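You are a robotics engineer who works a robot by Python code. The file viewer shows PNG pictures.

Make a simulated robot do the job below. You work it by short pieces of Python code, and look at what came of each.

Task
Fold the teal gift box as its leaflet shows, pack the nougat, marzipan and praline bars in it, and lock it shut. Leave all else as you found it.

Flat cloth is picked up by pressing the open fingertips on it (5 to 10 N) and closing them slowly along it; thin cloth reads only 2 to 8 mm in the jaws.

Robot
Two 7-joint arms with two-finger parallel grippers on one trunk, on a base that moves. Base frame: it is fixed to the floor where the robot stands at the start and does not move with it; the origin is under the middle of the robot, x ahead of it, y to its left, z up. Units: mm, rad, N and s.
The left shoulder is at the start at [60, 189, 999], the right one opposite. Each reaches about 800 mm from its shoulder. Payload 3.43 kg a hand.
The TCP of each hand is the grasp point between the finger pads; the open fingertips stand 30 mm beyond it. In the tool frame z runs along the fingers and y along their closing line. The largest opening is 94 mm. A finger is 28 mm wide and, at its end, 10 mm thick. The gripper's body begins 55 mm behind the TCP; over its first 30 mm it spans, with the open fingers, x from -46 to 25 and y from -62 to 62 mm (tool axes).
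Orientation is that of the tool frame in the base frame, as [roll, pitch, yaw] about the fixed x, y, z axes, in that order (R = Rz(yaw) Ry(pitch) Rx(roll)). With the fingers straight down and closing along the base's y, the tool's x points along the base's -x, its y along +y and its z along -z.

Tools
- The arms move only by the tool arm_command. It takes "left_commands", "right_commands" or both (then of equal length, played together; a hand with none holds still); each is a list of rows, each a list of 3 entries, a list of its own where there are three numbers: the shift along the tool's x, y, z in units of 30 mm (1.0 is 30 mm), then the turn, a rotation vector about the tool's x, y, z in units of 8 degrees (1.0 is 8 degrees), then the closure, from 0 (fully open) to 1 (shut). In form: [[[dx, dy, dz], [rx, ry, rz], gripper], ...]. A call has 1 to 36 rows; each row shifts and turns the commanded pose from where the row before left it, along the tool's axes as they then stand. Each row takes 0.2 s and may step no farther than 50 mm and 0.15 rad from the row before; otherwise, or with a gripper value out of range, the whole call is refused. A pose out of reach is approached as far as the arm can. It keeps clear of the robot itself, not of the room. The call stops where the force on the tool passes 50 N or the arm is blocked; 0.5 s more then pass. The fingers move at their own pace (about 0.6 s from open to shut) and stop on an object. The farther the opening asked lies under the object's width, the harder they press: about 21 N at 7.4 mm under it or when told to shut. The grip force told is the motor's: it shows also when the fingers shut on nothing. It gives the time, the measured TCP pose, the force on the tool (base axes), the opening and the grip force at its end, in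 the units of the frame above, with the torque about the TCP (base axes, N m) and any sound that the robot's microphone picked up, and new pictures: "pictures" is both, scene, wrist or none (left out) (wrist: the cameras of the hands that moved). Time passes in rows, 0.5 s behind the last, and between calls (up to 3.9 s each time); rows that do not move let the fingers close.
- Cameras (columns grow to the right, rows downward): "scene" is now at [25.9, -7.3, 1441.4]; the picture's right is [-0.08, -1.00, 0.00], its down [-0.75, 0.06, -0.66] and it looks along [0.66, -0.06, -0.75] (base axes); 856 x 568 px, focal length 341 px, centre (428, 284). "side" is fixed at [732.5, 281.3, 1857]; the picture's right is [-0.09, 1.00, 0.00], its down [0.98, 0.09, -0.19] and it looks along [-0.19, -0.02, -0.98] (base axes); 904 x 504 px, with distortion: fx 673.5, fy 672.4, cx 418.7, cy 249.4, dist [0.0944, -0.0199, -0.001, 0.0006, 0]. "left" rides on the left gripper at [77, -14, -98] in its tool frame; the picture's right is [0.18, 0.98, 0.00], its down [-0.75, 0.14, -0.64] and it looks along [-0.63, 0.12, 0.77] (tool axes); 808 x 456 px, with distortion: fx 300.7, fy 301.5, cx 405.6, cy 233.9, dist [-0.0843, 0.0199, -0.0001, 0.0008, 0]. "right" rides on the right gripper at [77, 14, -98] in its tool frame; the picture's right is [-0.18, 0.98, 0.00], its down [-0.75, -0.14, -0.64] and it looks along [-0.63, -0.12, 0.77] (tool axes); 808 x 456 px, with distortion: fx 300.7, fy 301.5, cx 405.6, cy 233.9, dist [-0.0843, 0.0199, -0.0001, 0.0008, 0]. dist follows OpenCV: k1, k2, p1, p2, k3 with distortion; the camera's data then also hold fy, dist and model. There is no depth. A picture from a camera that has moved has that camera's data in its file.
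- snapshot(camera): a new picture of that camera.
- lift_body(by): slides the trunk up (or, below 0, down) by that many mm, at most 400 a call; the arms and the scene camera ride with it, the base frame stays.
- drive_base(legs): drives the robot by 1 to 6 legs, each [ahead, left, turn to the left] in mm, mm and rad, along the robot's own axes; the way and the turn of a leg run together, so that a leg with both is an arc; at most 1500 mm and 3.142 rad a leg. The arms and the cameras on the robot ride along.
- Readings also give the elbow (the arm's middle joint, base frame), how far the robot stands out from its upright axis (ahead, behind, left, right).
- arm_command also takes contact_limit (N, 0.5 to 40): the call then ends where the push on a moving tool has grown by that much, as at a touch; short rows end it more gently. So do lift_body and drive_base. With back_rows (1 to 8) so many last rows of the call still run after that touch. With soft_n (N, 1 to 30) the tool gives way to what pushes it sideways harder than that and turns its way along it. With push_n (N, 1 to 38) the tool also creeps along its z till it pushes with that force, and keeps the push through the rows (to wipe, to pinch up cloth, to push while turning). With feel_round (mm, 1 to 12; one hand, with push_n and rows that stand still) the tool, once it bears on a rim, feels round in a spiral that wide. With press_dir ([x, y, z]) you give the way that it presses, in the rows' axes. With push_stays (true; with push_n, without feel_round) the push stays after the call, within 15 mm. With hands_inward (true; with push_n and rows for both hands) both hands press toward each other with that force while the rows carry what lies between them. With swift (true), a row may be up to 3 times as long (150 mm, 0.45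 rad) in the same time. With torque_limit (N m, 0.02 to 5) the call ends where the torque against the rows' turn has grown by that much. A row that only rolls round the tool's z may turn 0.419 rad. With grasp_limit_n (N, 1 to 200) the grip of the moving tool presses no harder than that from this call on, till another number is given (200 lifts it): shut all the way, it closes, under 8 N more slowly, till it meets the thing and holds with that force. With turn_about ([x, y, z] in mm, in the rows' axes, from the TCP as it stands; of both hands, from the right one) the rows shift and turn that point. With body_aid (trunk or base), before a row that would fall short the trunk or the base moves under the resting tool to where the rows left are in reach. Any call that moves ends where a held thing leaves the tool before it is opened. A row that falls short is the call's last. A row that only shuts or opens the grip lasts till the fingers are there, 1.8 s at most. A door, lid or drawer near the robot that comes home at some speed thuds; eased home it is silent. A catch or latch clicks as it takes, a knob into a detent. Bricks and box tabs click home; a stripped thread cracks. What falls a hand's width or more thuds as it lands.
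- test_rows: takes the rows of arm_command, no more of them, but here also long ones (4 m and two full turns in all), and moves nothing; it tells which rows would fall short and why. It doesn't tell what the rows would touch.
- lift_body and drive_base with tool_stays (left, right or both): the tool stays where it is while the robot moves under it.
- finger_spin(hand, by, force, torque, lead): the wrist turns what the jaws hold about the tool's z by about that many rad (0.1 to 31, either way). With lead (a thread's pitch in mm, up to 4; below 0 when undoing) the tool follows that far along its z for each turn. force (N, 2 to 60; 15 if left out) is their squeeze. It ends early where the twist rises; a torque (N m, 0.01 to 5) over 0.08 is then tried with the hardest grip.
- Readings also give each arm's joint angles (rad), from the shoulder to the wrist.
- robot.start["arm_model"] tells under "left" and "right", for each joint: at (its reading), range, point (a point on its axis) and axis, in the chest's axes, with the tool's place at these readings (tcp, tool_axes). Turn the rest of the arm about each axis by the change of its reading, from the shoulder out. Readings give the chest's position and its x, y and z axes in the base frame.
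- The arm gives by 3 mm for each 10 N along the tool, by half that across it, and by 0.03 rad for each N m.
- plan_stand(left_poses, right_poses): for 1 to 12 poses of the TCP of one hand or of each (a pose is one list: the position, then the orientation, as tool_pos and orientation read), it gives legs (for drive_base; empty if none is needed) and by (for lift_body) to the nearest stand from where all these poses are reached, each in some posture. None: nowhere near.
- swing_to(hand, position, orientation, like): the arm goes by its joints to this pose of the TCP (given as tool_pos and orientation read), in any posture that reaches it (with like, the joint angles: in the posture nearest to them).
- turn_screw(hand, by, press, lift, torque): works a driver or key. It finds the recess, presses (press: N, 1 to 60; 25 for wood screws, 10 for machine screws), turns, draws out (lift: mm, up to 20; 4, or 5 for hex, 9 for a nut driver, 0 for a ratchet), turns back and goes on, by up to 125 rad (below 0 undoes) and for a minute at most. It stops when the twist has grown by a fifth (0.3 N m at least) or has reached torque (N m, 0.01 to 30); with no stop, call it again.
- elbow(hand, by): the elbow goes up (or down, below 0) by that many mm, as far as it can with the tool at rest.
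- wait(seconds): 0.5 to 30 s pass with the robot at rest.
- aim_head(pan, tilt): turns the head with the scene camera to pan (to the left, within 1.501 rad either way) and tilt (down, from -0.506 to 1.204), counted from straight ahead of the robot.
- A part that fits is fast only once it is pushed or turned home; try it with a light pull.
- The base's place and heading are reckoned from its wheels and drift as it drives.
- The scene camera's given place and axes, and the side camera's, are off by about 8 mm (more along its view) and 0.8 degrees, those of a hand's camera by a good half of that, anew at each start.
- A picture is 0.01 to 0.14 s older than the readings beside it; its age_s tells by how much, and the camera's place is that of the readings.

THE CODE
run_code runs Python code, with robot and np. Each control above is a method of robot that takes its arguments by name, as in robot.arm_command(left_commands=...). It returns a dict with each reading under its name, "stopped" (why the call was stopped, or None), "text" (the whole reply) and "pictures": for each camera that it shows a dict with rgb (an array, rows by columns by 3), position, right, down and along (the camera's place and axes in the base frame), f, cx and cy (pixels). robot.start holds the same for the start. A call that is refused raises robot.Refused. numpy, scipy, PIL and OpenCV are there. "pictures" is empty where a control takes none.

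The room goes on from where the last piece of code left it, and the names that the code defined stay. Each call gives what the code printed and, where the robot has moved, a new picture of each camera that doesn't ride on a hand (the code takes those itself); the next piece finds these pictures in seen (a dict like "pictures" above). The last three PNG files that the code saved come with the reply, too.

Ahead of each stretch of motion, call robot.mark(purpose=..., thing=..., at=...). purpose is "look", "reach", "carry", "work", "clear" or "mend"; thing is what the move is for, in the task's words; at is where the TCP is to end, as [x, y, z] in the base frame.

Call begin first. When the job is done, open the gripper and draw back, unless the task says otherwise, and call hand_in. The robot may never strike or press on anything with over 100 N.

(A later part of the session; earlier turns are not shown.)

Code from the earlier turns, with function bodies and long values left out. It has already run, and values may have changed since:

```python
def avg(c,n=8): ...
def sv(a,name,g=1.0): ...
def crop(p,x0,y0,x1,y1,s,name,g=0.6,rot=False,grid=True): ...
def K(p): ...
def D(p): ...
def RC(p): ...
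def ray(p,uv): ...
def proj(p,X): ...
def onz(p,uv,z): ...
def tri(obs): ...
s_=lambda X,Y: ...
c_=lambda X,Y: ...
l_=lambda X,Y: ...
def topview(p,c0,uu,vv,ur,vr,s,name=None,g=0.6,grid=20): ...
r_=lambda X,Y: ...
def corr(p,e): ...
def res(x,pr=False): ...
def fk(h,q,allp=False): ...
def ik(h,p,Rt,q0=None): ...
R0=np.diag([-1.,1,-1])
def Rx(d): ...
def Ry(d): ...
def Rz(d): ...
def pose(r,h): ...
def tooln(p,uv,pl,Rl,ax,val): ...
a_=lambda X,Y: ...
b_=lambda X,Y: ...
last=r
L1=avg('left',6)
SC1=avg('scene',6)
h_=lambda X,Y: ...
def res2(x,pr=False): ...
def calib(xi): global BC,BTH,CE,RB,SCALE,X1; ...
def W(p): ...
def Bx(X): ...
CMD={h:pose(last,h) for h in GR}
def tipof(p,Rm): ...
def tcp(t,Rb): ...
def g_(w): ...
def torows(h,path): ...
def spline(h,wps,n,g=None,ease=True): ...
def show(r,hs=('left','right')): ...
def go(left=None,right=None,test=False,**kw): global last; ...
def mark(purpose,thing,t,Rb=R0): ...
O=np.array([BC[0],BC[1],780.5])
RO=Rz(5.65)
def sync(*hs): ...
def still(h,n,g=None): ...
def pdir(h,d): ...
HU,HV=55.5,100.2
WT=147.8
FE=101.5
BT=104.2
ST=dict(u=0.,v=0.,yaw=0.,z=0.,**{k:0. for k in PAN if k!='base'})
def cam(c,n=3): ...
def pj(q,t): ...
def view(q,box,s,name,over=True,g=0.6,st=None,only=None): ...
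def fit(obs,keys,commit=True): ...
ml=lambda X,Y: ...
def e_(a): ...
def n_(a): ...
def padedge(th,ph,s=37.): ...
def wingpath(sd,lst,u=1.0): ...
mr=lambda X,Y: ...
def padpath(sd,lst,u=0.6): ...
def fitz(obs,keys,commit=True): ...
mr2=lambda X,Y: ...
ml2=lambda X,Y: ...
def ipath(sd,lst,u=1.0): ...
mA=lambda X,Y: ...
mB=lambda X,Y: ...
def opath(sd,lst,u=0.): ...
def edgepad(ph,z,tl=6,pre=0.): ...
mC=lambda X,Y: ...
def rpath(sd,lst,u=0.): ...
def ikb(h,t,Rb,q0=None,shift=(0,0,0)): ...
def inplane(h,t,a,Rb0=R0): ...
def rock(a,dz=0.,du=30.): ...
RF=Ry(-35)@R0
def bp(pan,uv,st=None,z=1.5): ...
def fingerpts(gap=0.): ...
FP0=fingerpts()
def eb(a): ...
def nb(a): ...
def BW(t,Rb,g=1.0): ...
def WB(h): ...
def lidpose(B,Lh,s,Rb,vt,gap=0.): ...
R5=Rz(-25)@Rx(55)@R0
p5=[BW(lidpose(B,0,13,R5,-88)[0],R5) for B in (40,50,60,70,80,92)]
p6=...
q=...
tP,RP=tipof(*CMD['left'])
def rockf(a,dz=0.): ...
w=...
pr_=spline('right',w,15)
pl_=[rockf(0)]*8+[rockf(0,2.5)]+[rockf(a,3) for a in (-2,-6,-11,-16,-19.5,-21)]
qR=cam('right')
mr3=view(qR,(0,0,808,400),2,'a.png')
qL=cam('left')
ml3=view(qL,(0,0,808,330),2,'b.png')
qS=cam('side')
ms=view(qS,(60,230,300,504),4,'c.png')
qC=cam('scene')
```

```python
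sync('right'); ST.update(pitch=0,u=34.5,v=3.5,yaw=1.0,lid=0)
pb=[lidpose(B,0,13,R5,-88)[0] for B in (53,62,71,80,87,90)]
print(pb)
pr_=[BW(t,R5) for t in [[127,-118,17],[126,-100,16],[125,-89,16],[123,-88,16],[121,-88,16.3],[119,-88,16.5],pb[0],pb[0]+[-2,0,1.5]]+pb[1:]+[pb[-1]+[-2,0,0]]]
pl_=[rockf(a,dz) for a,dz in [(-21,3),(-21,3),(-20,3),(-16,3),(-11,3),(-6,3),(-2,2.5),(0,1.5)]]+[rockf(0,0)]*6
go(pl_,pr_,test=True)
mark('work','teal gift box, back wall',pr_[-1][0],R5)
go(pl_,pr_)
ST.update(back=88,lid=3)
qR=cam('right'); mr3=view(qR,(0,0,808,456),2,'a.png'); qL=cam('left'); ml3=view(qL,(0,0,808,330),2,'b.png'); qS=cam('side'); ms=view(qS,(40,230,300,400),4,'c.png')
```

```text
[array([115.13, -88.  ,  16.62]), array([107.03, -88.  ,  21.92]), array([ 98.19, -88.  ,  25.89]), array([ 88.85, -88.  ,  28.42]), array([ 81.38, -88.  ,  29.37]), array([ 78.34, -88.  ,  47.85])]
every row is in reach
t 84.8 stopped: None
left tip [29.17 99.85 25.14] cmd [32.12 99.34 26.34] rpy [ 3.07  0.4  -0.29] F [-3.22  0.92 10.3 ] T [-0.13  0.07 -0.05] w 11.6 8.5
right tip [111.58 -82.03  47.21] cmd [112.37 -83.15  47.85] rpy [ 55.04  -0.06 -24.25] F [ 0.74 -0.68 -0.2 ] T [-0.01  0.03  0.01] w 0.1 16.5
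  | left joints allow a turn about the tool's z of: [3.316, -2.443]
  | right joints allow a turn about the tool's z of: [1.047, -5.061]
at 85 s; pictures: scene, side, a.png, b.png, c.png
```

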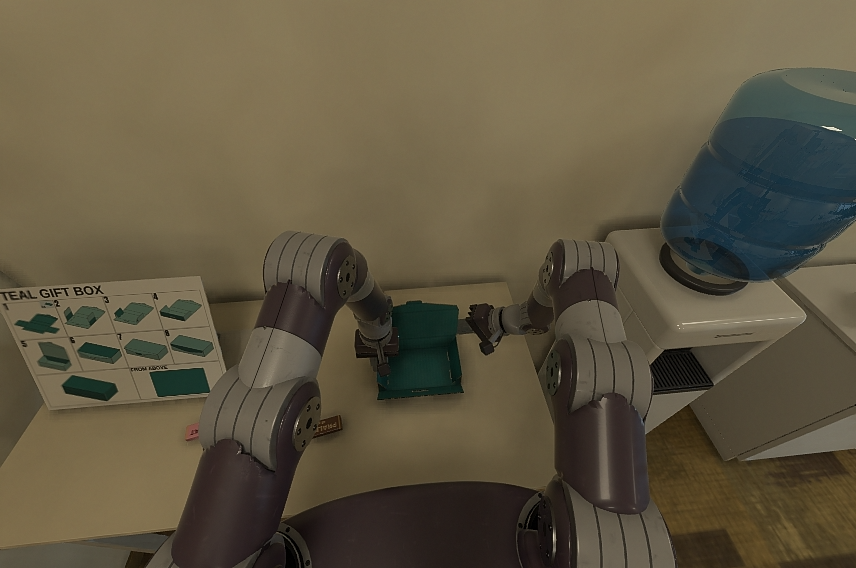

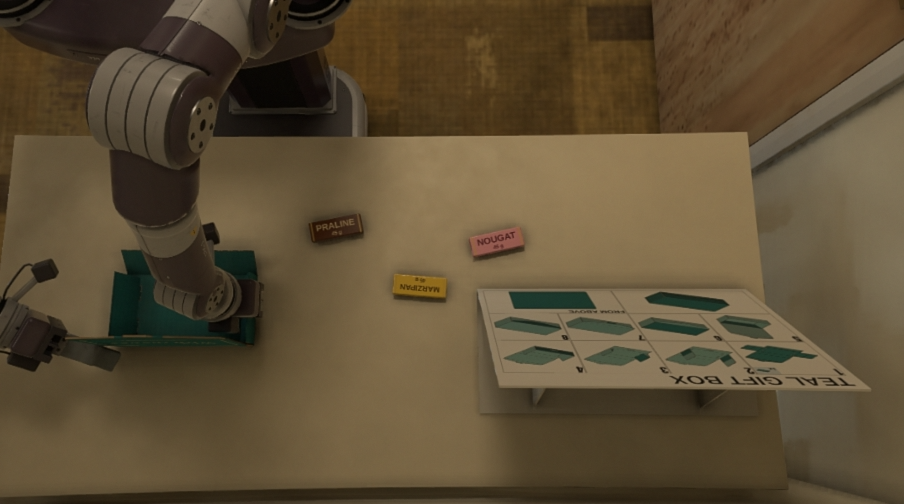

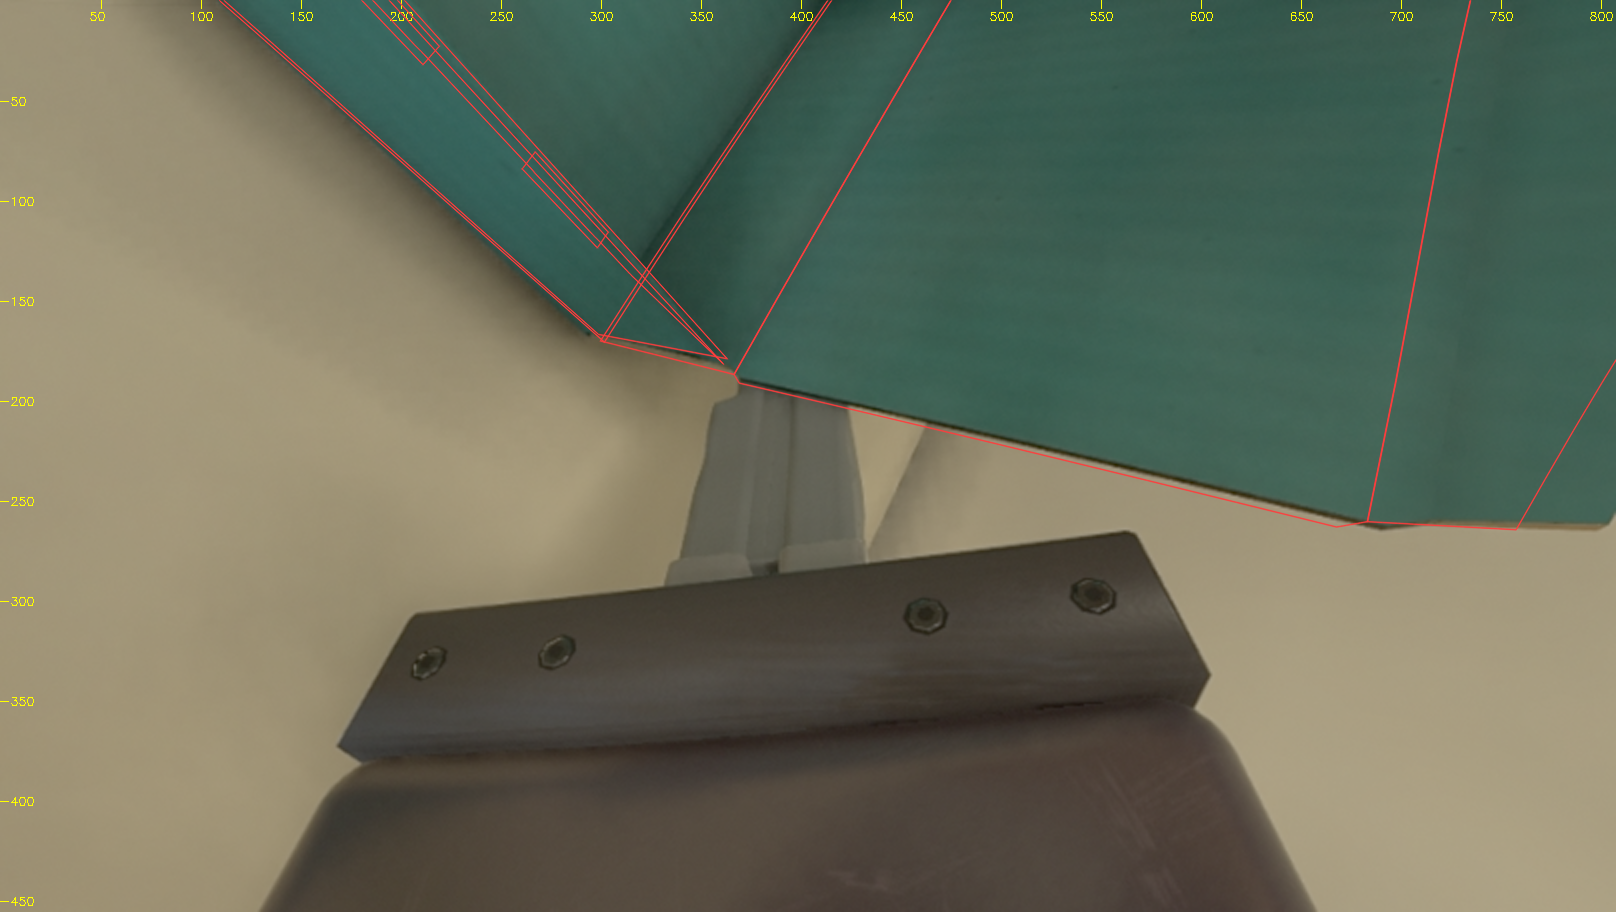

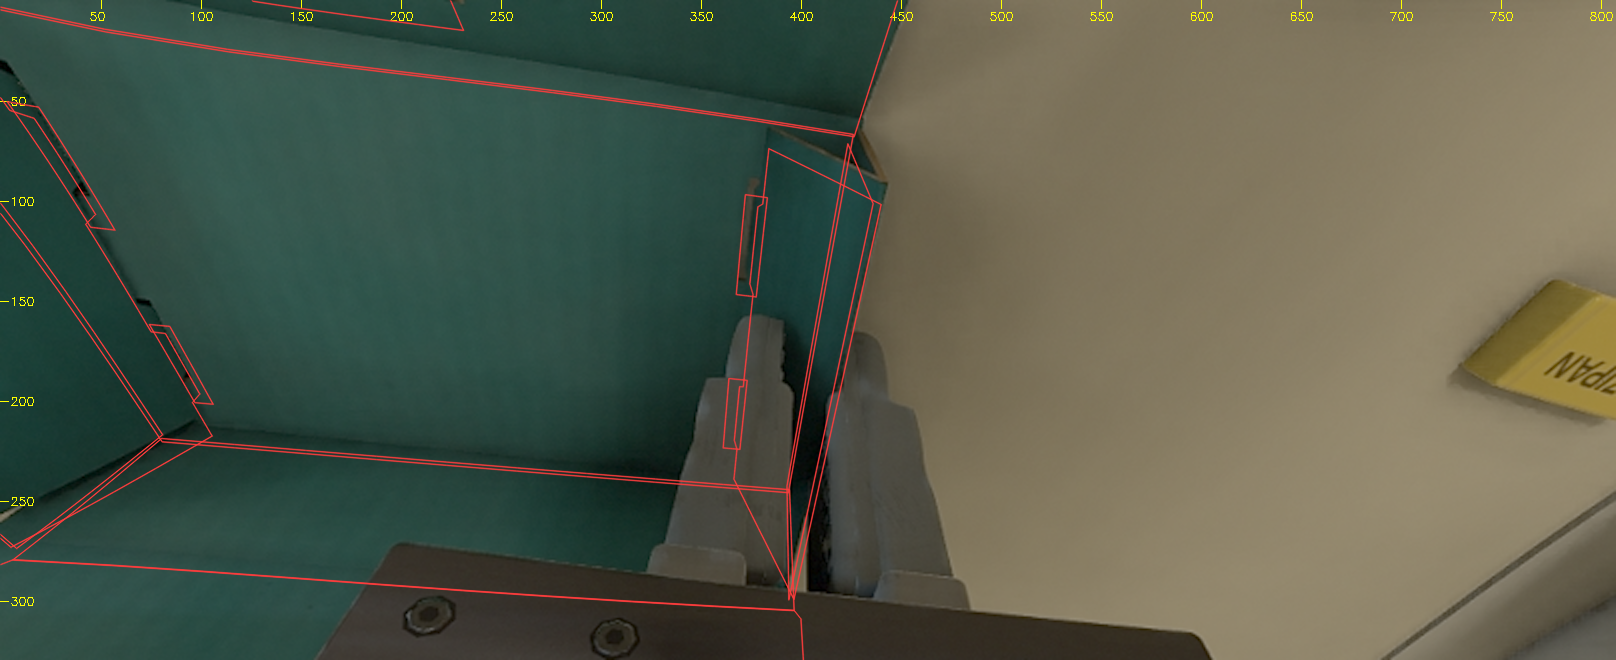

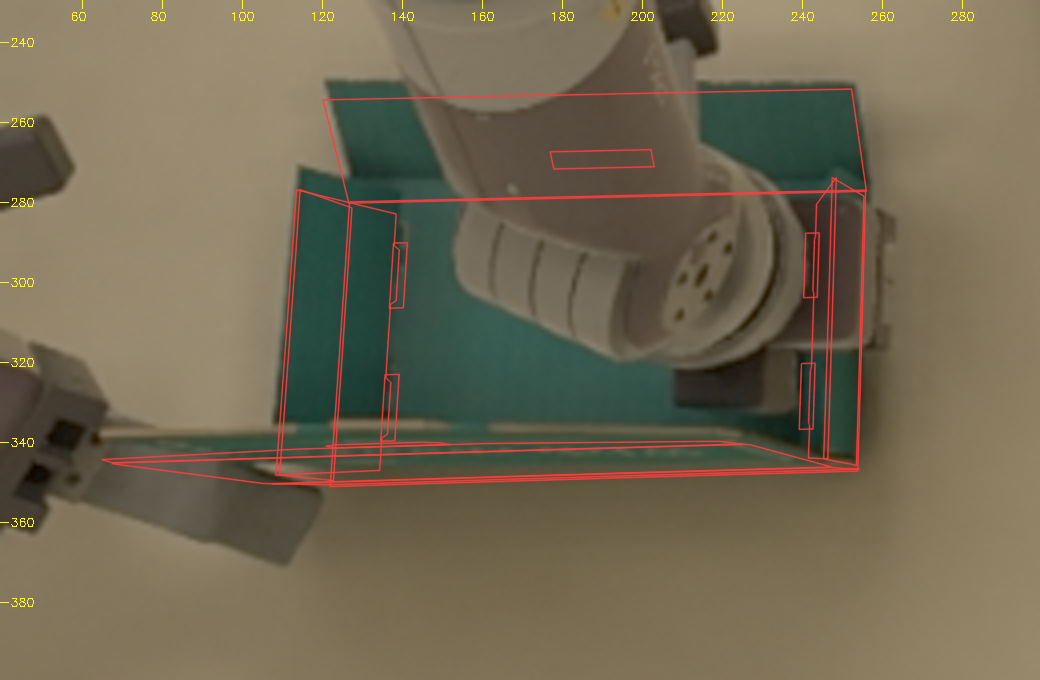

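```python
fitz([(qR,'lid',(107,-102.3),1.5,mr3(739,378)),(qR,'lid',(214.8,-102.3),0,mr3(1380,530)),
(qS,'front',(-FE,-100.5),1.5,ms(325,79)),(qS,'front',(-FE,100.5),1.5,ms(856,84)),(qS,'oR',(-53.2,-WT),0,ms(299,167)),
(qL,'oL',(-53.2,WT),0,ml3(889,183)),(qL,'base',(53.2,-HV-.7),0,ml3(156,437))],['u','v','yaw','back','lid','front'])
ms2=view(qS,(295,200,540,315),6,'a.png',over=False)
qL1=corr(L1,CE['L']); mL1=view(qL1,(430,0,808,200),4,'b.png',over=False)
```

```text
{'u': 31.76, 'v': 2.57, 'yaw': 1.05, 'back': 88.93, 'lid': 4.91, 'front': 30.98} res [ -5.1  -0.5 -13.7  -9.4   0.3   1.9  -1.   -2.2  -1.4   3.8  -4.7   1.7  -2.1  -5.8]
at 85 s; pictures: a.png, b.png
```

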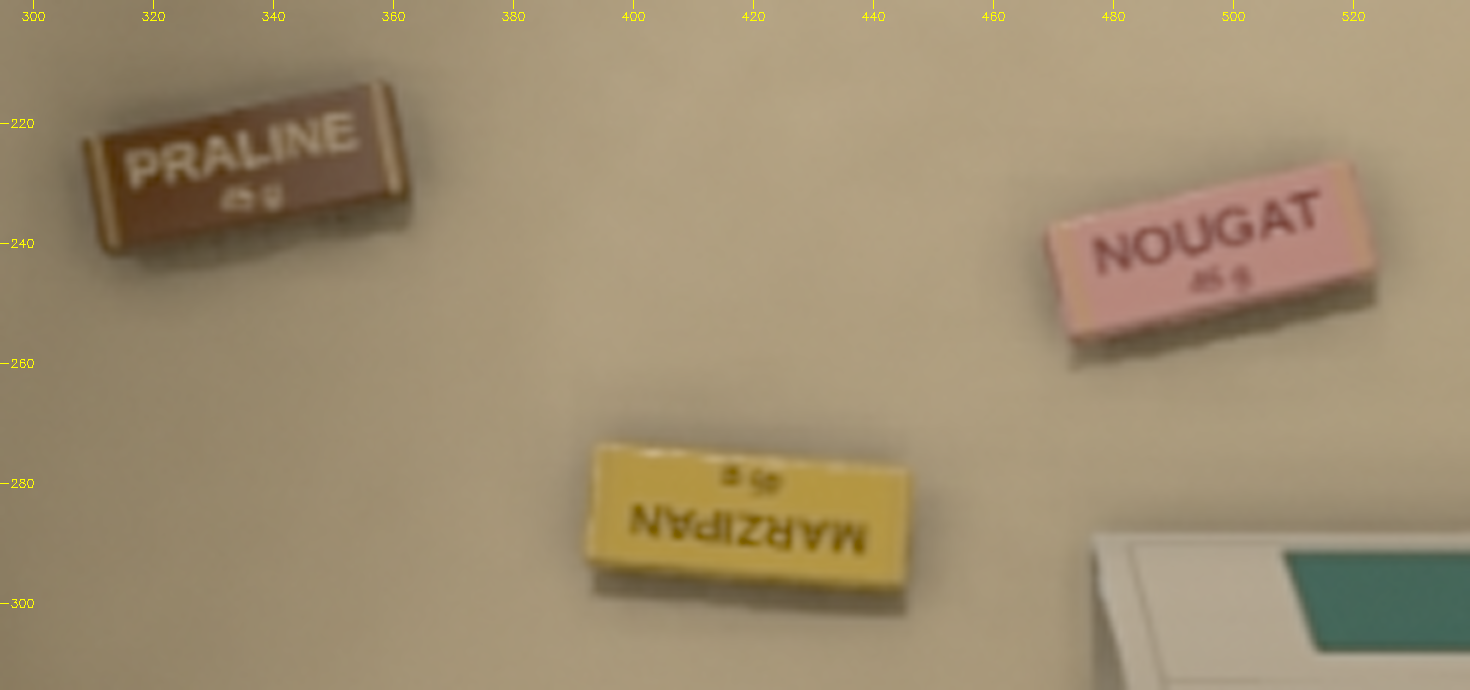

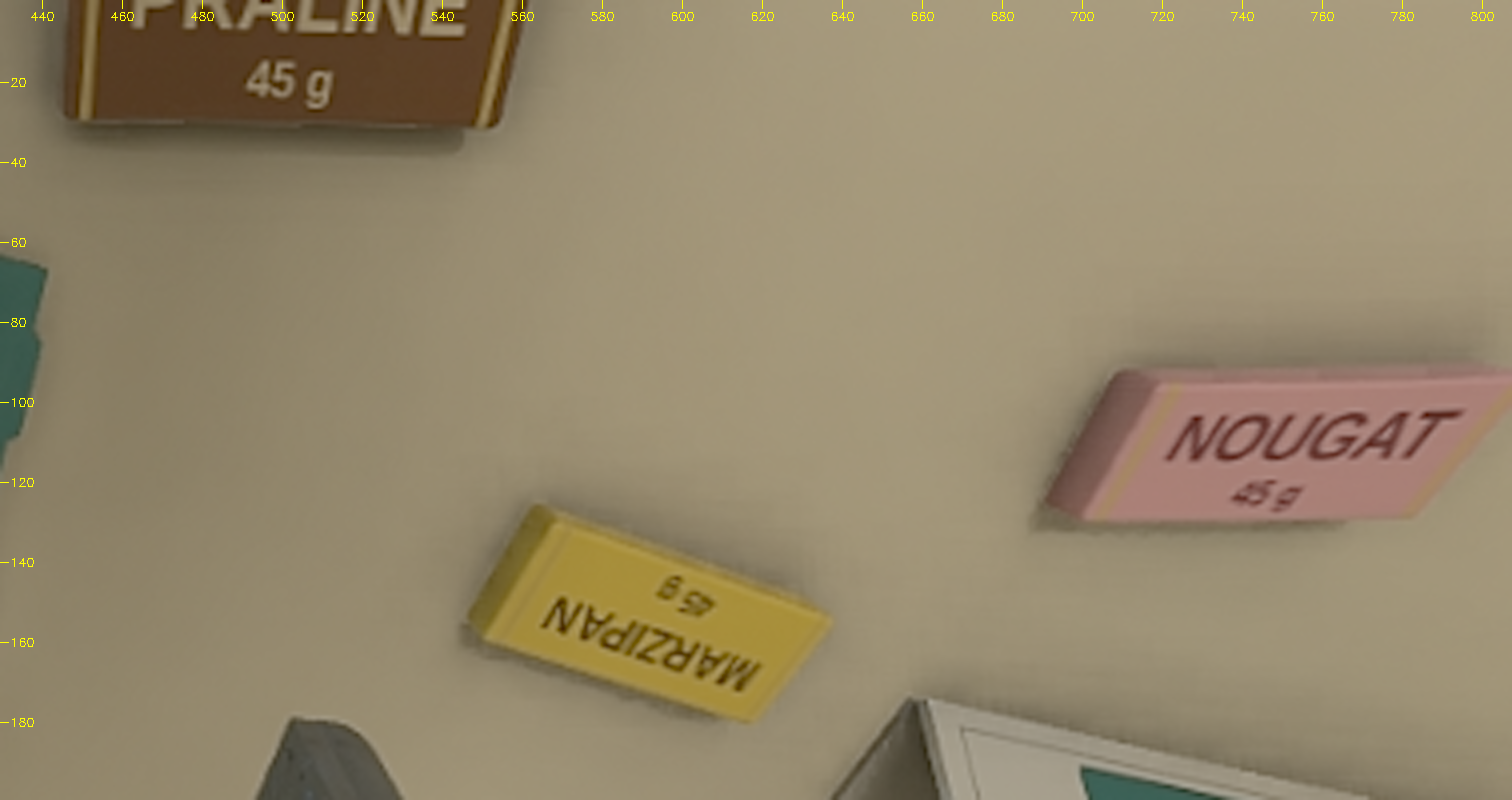

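```python
for a,b in [((594,442),(563,520)),((912,467),(833,620)),((584,564),(487,641)),((904,588),(752,724)),((1070,342),(1085,521)),((1378,268),(1416,517)),((106,257),(66,119)),((410,195),(499,127))]:
    X,e=tri([(qS,ms2(*a)),(qL1,mL1(*b))]); print(Bx(X),np.array(e))
BARS={}
for n,cs in dict(praline=[(81,138),(388,80),(410,195),(106,257)],marzipan=[(594,442),(912,467),(904,588),(584,564)],nougat=[(1044,226),(1350,156),(1378,268),(1070,342)]).items():
    Pp=np.array([Bx(onz(qS,ms2(*c),O[2]+15)) for c in cs]); d=(Pp[1]+Pp[2]-Pp[0]-Pp[3])/2; wd=(Pp[2]+Pp[3]-Pp[0]-Pp[1])/2
    BARS[n]=(Pp.mean(0),np.degrees(np.arctan2(d[1],d[0]))); print(n,BARS[n],np.linalg.norm(d),np.linalg.norm(wd))
print('stand',Bx(onz(qS,(477,289),O[2]+3)),Bx(onz(qS,(745,289),O[2]+3)))
qC1=corr(SC1,CE['SC']); qC=cam('scene')
X,e=tri([(qS,(499,388)),(qC,(201,277))]); print(Bx(X),e)
```

```text
[-25.97 322.81  15.15] [0.42 0.42]
[-18.33 406.33  12.61] [0.68 0.68]
[  6.17 320.38  13.77] [0.62 0.62]
[ 13.14 404.14  11.84] [0.01 0.01]
[-53.1  449.24  14.33] [1. 1.]
[-71.85 531.2   13.66] [0.12 0.12]
[-77.62 191.66   7.89] [0.05 0.05]
[-93.9  273.18  11.76] [0.45 0.45]
praline (array([-100.51,  229.59,   15.  ]), np.float64(101.29619644518355)) 82.73762455641611 32.85343684508136
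marzipan (array([ -5.97, 363.29,  15.  ]), np.float64(85.32000942133955)) 84.22392388146189 32.382318908345006
nougat (array([-77.4 , 486.75,  15.  ]), np.float64(103.18459002907908)) 84.31130125588658 31.741767208076833
stand [ -1.53 455.3    3.  ] [ -0.73 872.95   3.  ]
[149.58 456.66 256.31] [np.float64(1.147576660561722), np.float64(1.1475766605620132)]
at 85 s; pictures: none, as the robot has not moved
```

```python
def syncF(h):
    t,Rb=tipof(*pose(last,h)); Fw=np.array(last[h+'_force'])@RO; z=Rb[:,2]; d=0.15*Fw+0.15*(Fw@z)*z
    CMD[h]=tcp(t-(d if np.linalg.norm(Fw)>2 else 0),Rb)
syncF('left'); sync('right')
def barR(n): return Rz(BARS[n][1])@R0
b=BARS['nougat'][0]; Rn=barR('nougat')
w=[BW(lidpose(B,0,s,R5,-88)[0],R5)[:2] for B,s in [(72,40),(52,62),(30,88)]]
pr_=spline('right',w,7)
t0,Rb0=tipof(*CMD['left'])
pl_=still('left',5)+[(t0+[0,0,2.5],Rb0,g_(30))]*2
sv_=CMD['left']; CMD['left']=tcp(*pl_[-1][:2])
pl_+=spline('left',[([28,102,58],R0),([5,200,72],Rz(25)@R0),([b[0]+4,b[1]-25,55],Rz(-6)@Rn),([b[0],b[1],24],Rn)],18,g=lambda s:g_(30) if s<0.15 else g_(52)); CMD['left']=sv_
pr_+=[pr_[-1]]*(len(pl_)-len(pr_))
go(pl_,pr_,test=True)
mark('reach','nougat bar',[b[0],b[1],3],Rn)
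go(pl_,pr_,grasp_limit_n=12)
ST.update(back=32,lid=0,front=40)
qL=cam('left'); ml3=view(qL,(200,50,620,330),2,'a.png',over=False); qS=cam('side'); ms=view(qS,(40,230,300,480),4,'c.png'); qR=cam('right'); mr3=view(qR,(0,0,808,456),1,'b.png')
print(pj(qL,[b+Rz(BARS['nougat'][1])@[a,c,-1] for a in (-42,42) for c in (-16,16)]))
```

```text
every row is in reach
t 91.0 stopped: None
left tip [-78.13 485.45  23.5 ] cmd [-77.4  486.75  24.  ] rpy [ -0.32   0.23 103.3 ] F [ 0.63 -0.77 -0.3 ] T [-0.01  0.02  0.02] w 52.3 0.0
right tip [230.16 -80.23  34.58] cmd [229.51 -81.81  35.49] rpy [ 54.98  -0.11 -23.56] F [ 0.69  0.84 -0.2 ] T [-0.01 -0.01 -0.02] w 0.1 16.6
  | left joints allow a turn about the tool's z of: [4.014, -1.92]
  | right joints allow a turn about the tool's z of: [0.524, -5.585]
[[388.86  88.02]
 [460.73 102.16]
 [367.97 235.86]
 [420.41 243.21]]
at 91 s; pictures: scene, side, a.png, c.png, b.png
```

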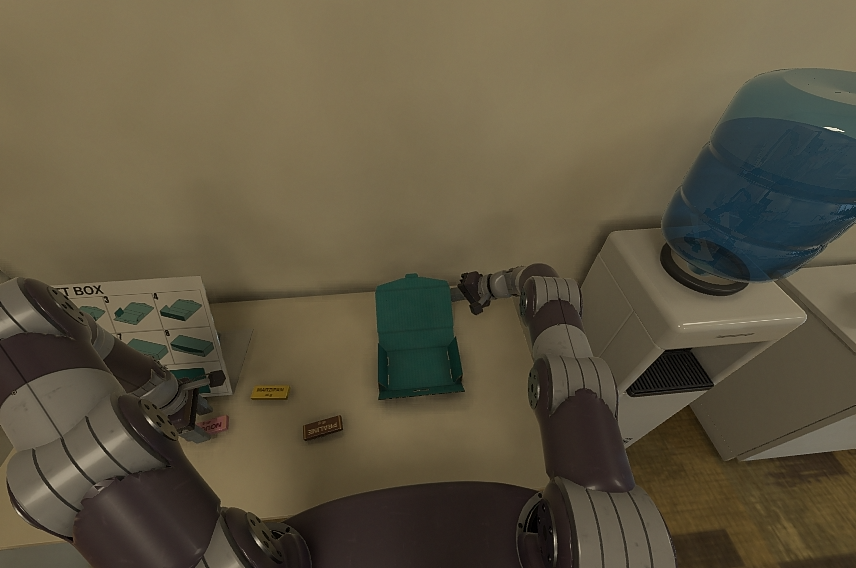

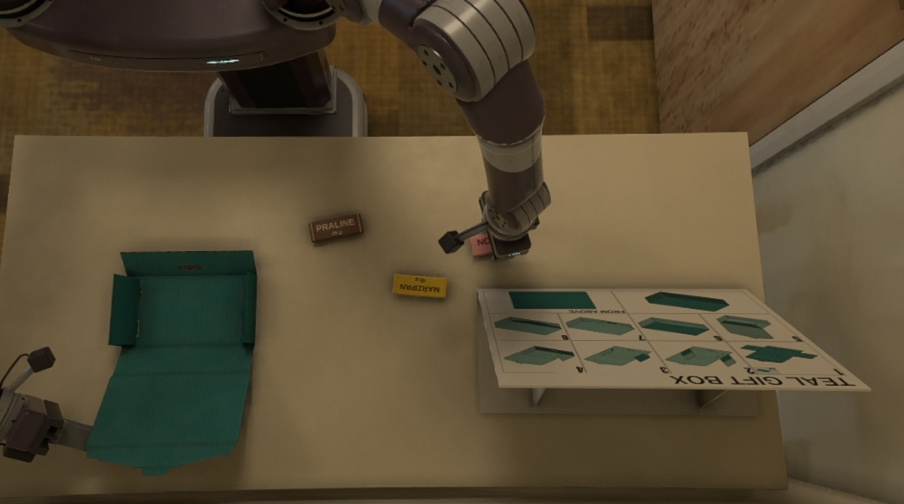

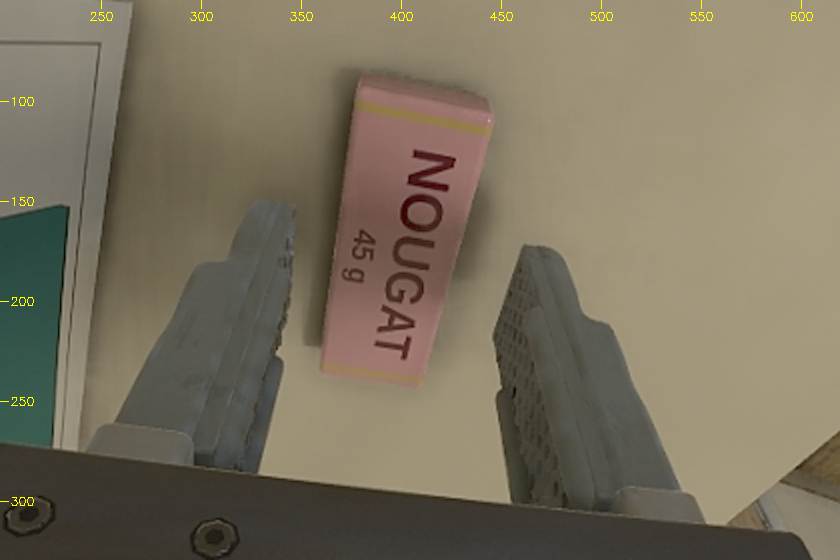

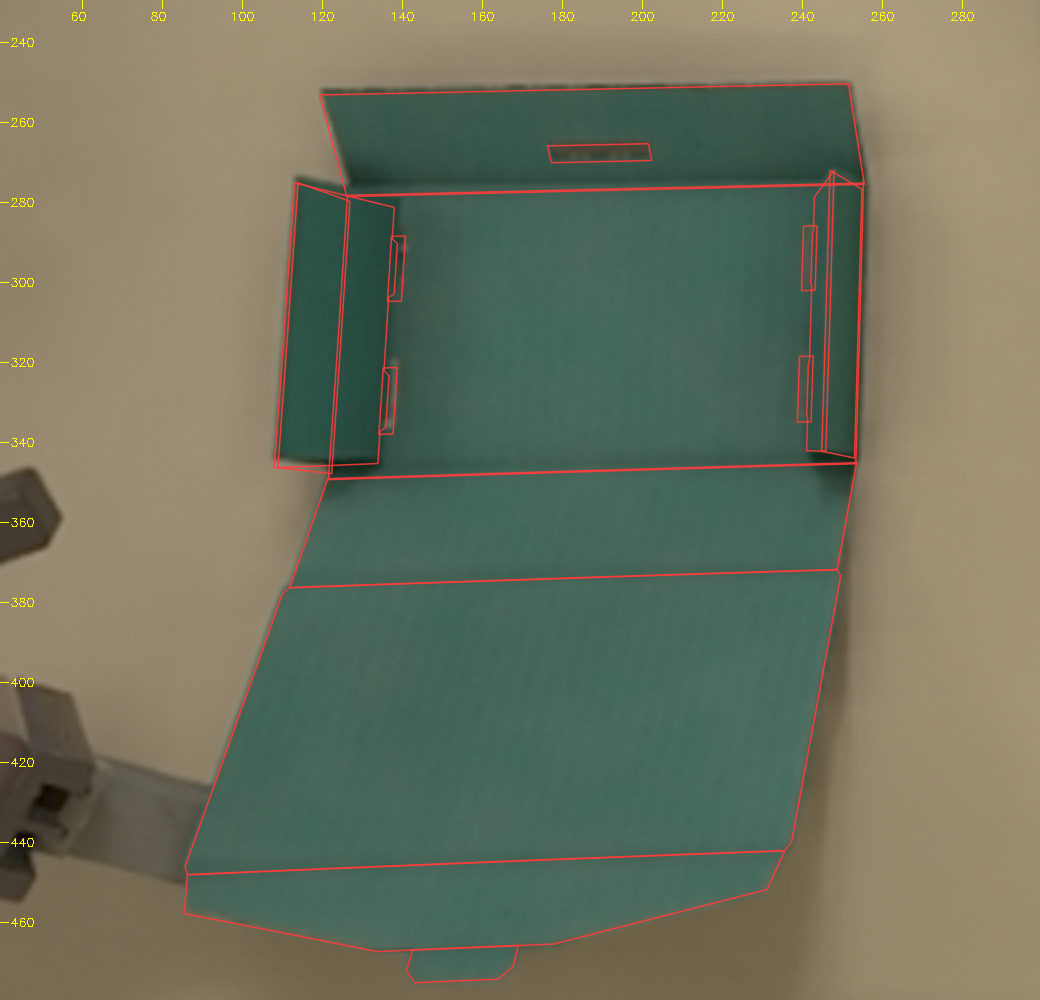

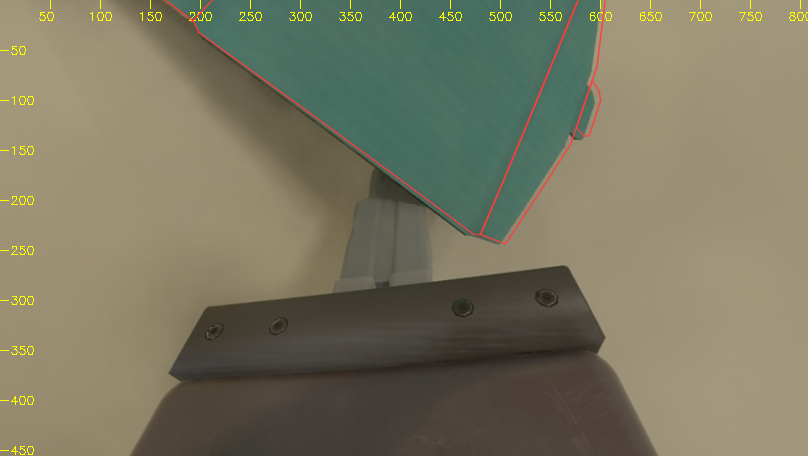

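```python
def barfix(n,q,m,cs):
    Pp=np.array([Bx(onz(q,m(*c),O[2]+13.5)) for c in cs]); d=(Pp[2]+Pp[3]-Pp[0]-Pp[1])/2
    old=BARS[n]; BARS[n]=(Pp.mean(0),np.degrees(np.arctan2(d[1],d[0]))); print(n,old,BARS[n],np.linalg.norm(d)); return BARS[n][0]-old[0]
dn=barfix('nougat',qL,ml3,[(355,93),(496,120),(320,373),(417,388)])
fitz([(qS,'oR',(-53.2,-WT),0,ms(296,177)),(qS,'oR',(53.2,-WT),0,ms(274,460)),(qS,'oL',(-53.2,WT),0,ms(832,171)),(qS,'base',(53.2,HV+.7),0,ms(859,458)),(qS,'base',(-HU,HV+.3),0,ms(867,183)),(qS,'front',(-FE,-100.5),.7,ms(320,90)),(qS,'front',(-FE,100.5),.7,ms(852,82))],['u','v','yaw','front'])
def grab(n):
    sync('left'); b=BARS[n][0]; Rn=barR(n)
    mark('reach',n+' bar',[b[0],b[1],3],Rn)
    p=spline('left',[([b[0],b[1],12],Rn),([b[0],b[1],3],Rn)],4); p+=[(p[-1][0],p[-1][1],1.0)]
    go(left=p,grasp_limit_n=12)
grab('nougat')
qL=cam('left'); ml3=view(qL,(200,50,620,330),2,'a.png',over=False)
```

```text
nougat (array([-77.4 , 486.75,  15.  ]), np.float64(103.18459002907908)) (array([-72.99, 491.05,  13.5 ]), np.float64(102.20175955211654)) 81.51283698647582
{'u': 30.67, 'v': 2.74, 'yaw': 0.52, 'front': 41.31} res [-0.1  0.  -0.3  0.5  0.8 -0.4 -0.4 -0.2 -0.2 -0.1  0.5 -0.1 -0.4  0.3]
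t 93.9 stopped: None
left tip [-73.95 492.77   4.6 ] cmd [-72.99 491.05   3.  ] rpy [ -0.15  -0.23 102.33] F [ 0.29 -0.13 -0.1 ] T [-0.02  0.02  0.01] w 31.1 12.4
right tip [230.07 -80.12  34.68] cmd [229.51 -81.81  35.49] rpy [ 54.98  -0.11 -23.56] F [-0.89  0.19 -0.8 ] T [ 0.02 -0.01  0.  ] w 0.1 16.7
  | left joints allow a turn about the tool's z of: [4.014, -1.92]
at 94 s; pictures: scene, side, a.png
```

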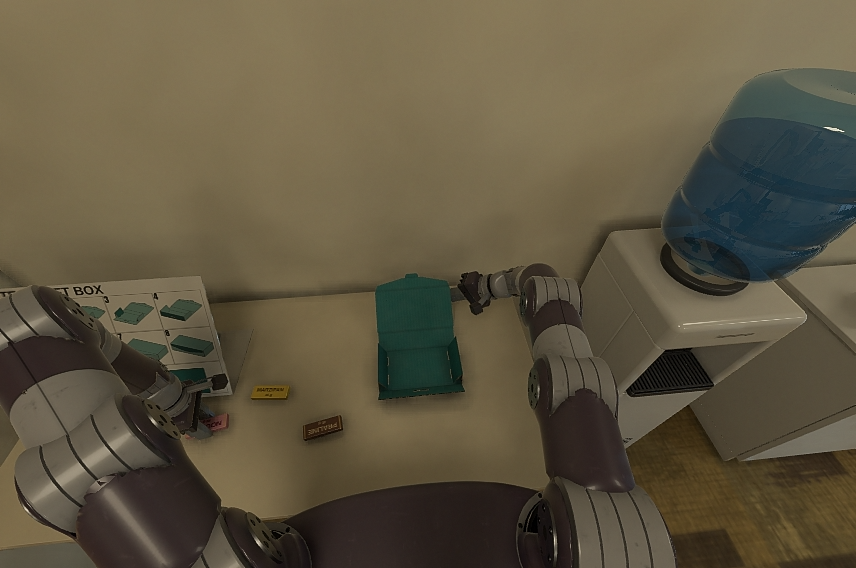

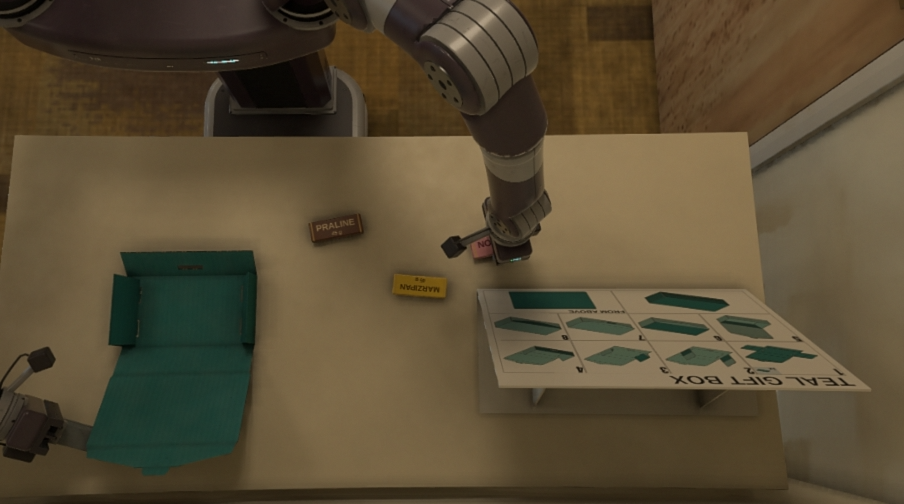

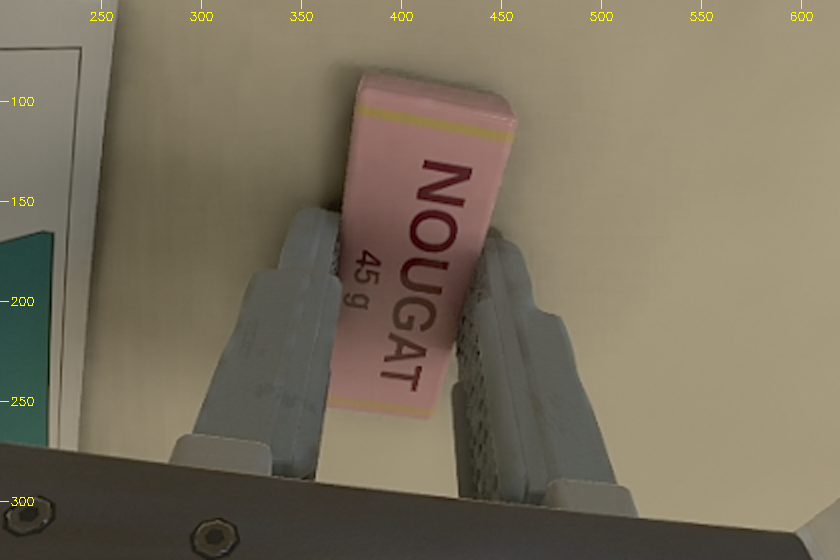

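```python
def carry(n,vb):
    t0,Rb=tipof(*pose(last,'left')); off=(t0-BARS[n][0])@(-Rb[:,0]); zt=t0[2]+1.5
    tgt,Rt,_=BW([4+off,vb,zt],R0); sync('left')
    mark('carry',n+' bar',tgt,Rt)
    w=[(t0+[0,-6,26],Rb),((t0*0.5+tgt*0.5)*[1,1,0]+[0,25,72],Rz((BARS[n][1]+ST['yaw'])/2)@R0),(tgt*[1,1,0]+[0,14,66],Rz(4)@Rt),(tgt+[0,0,30],Rt),(tgt+[0,0,10],Rt)]
    p=spline('left',w,22); go(left=p)
    return tgt,Rt
def setdown(n,tgt,Rt):
    sync('left'); p=spline('left',[(tgt,Rt)],3); p+=[(tgt,Rt,g_(39))]
    go(left=p)
tg=carry('nougat',-47)
qL=cam('left'); ml3=view(qL,(150,0,750,330),2,'a.png',only=['base','iR','iL'])
```

```text
t 99.5 stopped: None
left tip [ 35.68 -44.5   19.2 ] cmd [ 36.95 -44.2   16.1 ] rpy [0.15 0.11 0.63] F [ 0.34  0.37 -0.4 ] T [-0.   -0.02  0.  ] w 31.1 12.6
right tip [230.36 -82.03  34.31] cmd [229.51 -81.81  35.49] rpy [ 55.04   0.   -23.56] F [-0.03  0.71  0.5 ] T [ 0.02 -0.   -0.01] w 0.1 16.5
  | left joints allow a turn about the tool's z of: [3.491, -2.443]
at 100 s; pictures: scene, side, a.png
```

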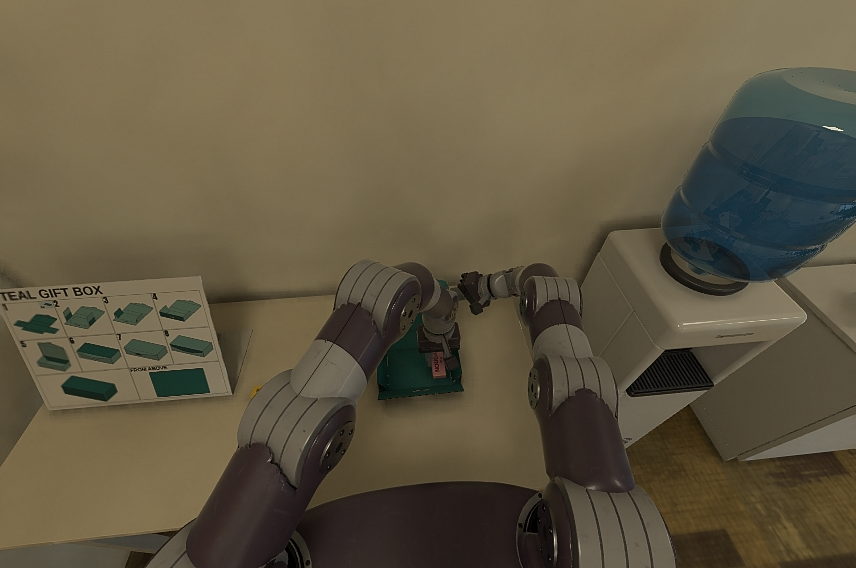

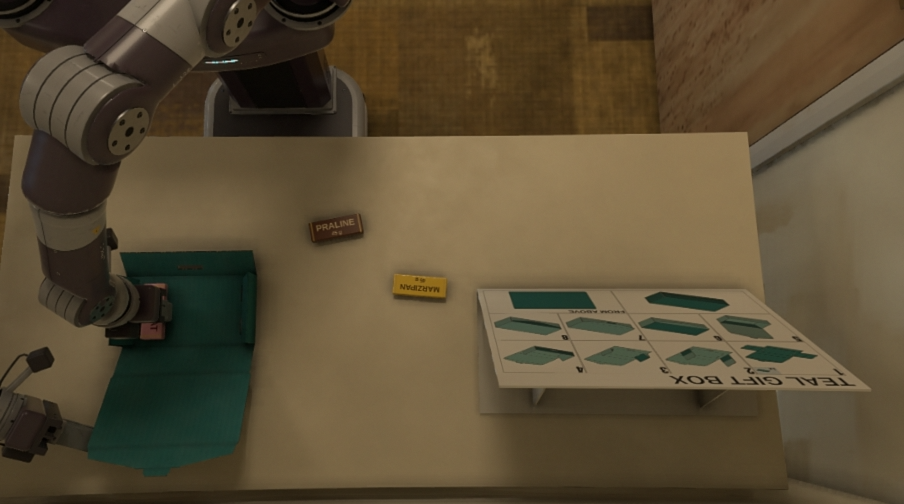

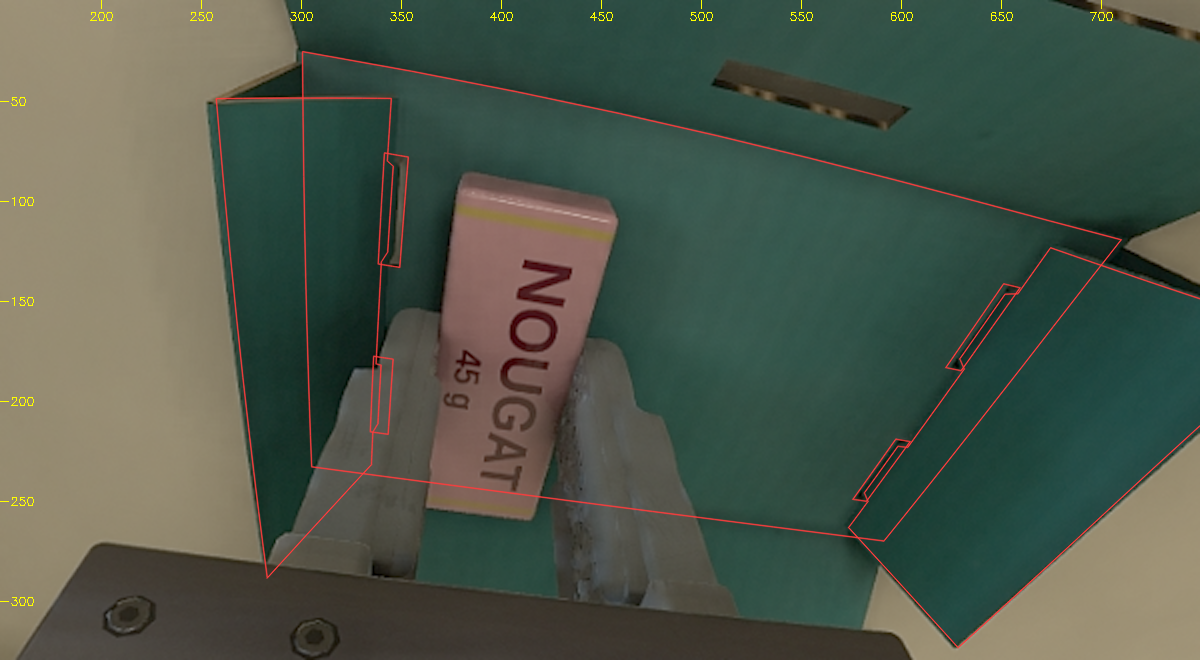

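```python
setdown('nougat',*tg)
def reachbar(n,corr_):
    b=BARS[n][0]+corr_; Rn=barR(n); syncF('left'); t0,Rb=tipof(*CMD['left'])
    mark('reach',n+' bar',[b[0],b[1],3],Rn)
    w=[(t0*[1,1,0]+[0,0,30],Rb),(t0*[1,1,0]+[0,16,62],Rz(4)@Rb),((t0*0.5+b*0.5)*[1,1,0]+[0,10,68],Rz(BARS[n][1]/2)@R0),([b[0],b[1]-12,48],Rz(-4)@Rn),([b[0],b[1],24],Rn)]
    go(left=spline('left',w,18,g=lambda s:g_(39) if s<0.2 else g_(52)))
reachbar('marzipan',np.array([2.5,2.5,0]))
qL=cam('left'); ml3=view(qL,(200,50,620,330),2,'a.png',over=False)
```

```text
t 100.6 stopped: None
left tip [ 37.49 -43.54   2.3 ] cmd [ 36.95 -44.2    6.1 ] rpy [0.03 0.11 0.63] F [-0.32 -0.17 -0.4 ] T [-0.02  0.01  0.  ] w 39.2 0.1
right tip [230.65 -82.16  33.91] cmd [229.51 -81.81  35.49] rpy [ 55.04   0.   -23.56] F [ 0.52  0.15 -0.6 ] T [ 0.    0.01 -0.01] w 0.1 17.1
  | left joints allow a turn about the tool's z of: [3.491, -2.443]
t 105.3 stopped: None
left tip [  0.34 363.04  23.5 ] cmd [ -3.47 365.79  24.  ] rpy [-0.26  0.29 84.97] F [-0.23 -0.28  0.4 ] T [ 0.01 -0.01 -0.02] w 52.2 0.0
right tip [229.02 -81.71  34.91] cmd [229.51 -81.81  35.49] rpy [ 55.04  -0.11 -23.56] F [-0.2   0.02  0.3 ] T [0.02 0.01 0.03] w 0.1 16.6
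  | left joints allow a turn about the tool's z of: [4.014, -1.92]
at 105 s; pictures: scene, side, a.png
```

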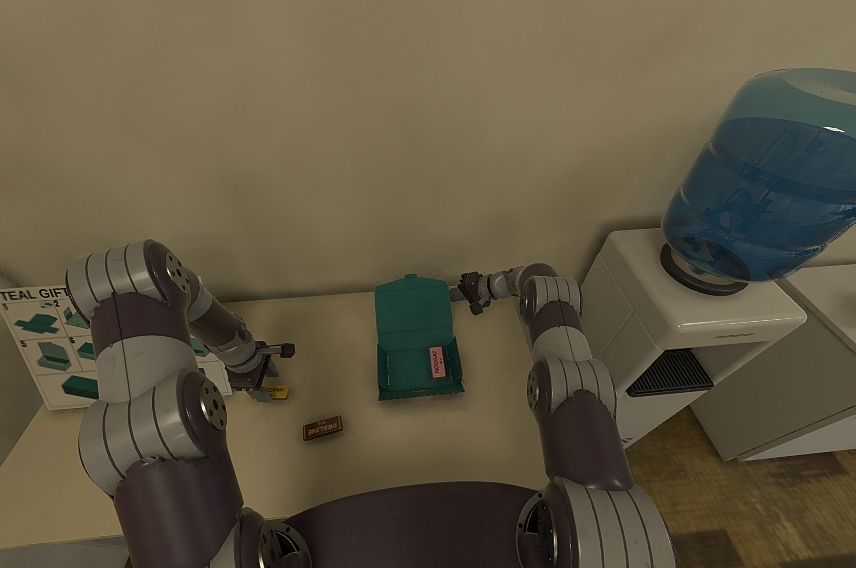

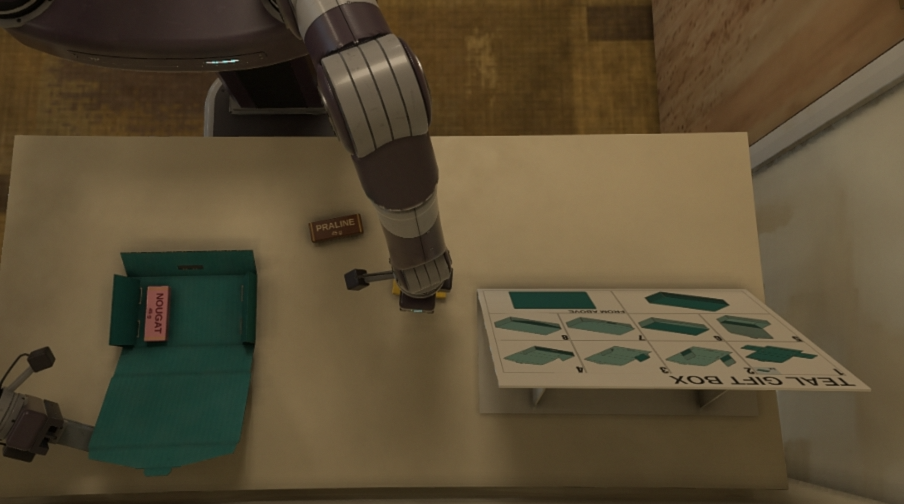

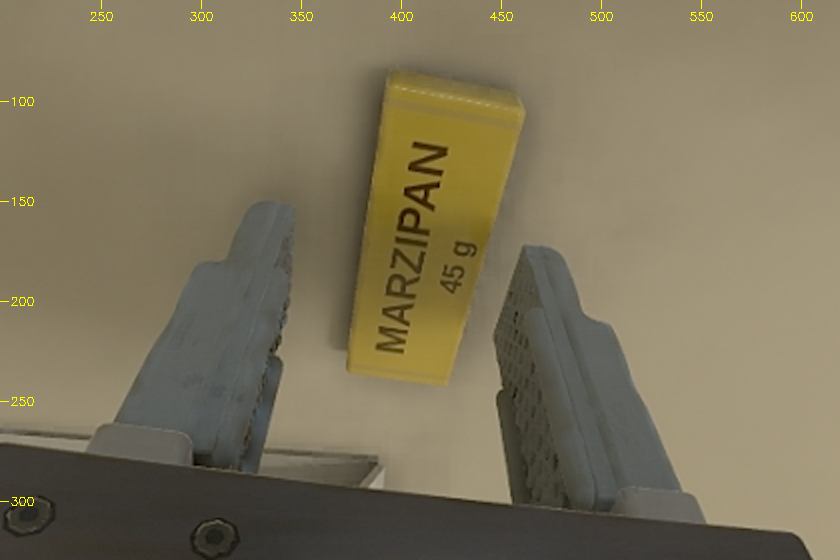

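```python
barfix('marzipan',qL,ml3,[(385,83),(527,110),(346,371),(447,386)])
grab('marzipan')
assert 27<last['left_gripper_width']<35
tg=carry('marzipan',1)
def setdown(n,tgt,Rt):
    a,_=tipof(*CMD['left']); b,Rb=tipof(*pose(last,'left')); CMD['left']=tcp((a+b)/2,Rb)
    p=spline('left',[(tgt,Rt)],3); p+=[(tgt,Rt,g_(39))]
    go(left=p)
setdown('marzipan',*tg)
reachbar('praline',np.array([1.5,1.5,0]))
qL=cam('left'); ml3=view(qL,(200,50,620,330),2,'a.png',over=False)
```

```text
marzipan (array([ -5.97, 363.29,  15.  ]), np.float64(85.32000942133955)) (array([ -2.59, 363.92,  13.5 ]), np.float64(85.3396909740789)) 82.60633305893721
t 107.7 stopped: None
left tip [ -2.25 365.51   3.6 ] cmd [ -2.59 363.92   3.  ] rpy [ 0.15 -0.11 85.6 ] F [-0.31 -0.07 -0.5 ] T [-0.02 -0.04  0.  ] w 31.2 12.5
right tip [229.02 -81.71  34.91] cmd [229.51 -81.81  35.49] rpy [ 55.04  -0.11 -23.56] F [ 0.27 -0.33  0.1 ] T [ 0.    0.   -0.01] w 0.1 16.7
  | left joints allow a turn about the tool's z of: [4.014, -1.92]
t 113.1 stopped: None
left tip [35.07  3.65 12.  ] cmd [36.26  3.79 15.1 ] rpy [ 0.03 -0.17  0.46] F [ 0.06 -0.41  0.2 ] T [-0.   -0.01 -0.04] w 31.1 11.9
right tip [228.25 -82.02  33.31] cmd [229.51 -81.81  35.49] rpy [ 55.04   0.   -23.56] F [-0.48  0.25  0.2 ] T [-0.01  0.01  0.  ] w 0.1 16.4
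  | left joints allow a turn about the tool's z of: [3.491, -2.443]
t 114.2 stopped: None
left tip [35.99  3.41  5.7 ] cmd [36.26  3.79  5.1 ] rpy [ 0.15 -0.06  0.46] F [0.63 0.24 0.2 ] T [-0.   -0.01 -0.01] w 39.4 0.1
right tip [228.25 -82.02  33.41] cmd [229.51 -81.81  35.49] rpy [ 55.04   0.   -23.56] F [-0.02 -0.2   0.  ] T [0.   0.02 0.02] w 0.1 16.3
  | left joints allow a turn about the tool's z of: [3.491, -2.443]
t 118.5 stopped: None
left tip [-99.33 235.61  23.6 ] cmd [-99.01 231.09  24.  ] rpy [ -0.15   0.17 101.24] F [-0.94 -0.41  0.2 ] T [ 0.    0.   -0.01] w 52.2 0.1
right tip [228.49 -81.64  34.31] cmd [229.51 -81.81  35.49] rpy [ 55.04   0.   -23.56] F [-0.05 -0.5   0.5 ] T [ 0.04 -0.03  0.  ] w 0.1 16.2
  | left joints allow a turn about the tool's z of: [6.283, -4.014]
at 118 s; pictures: scene, side, a.png
```

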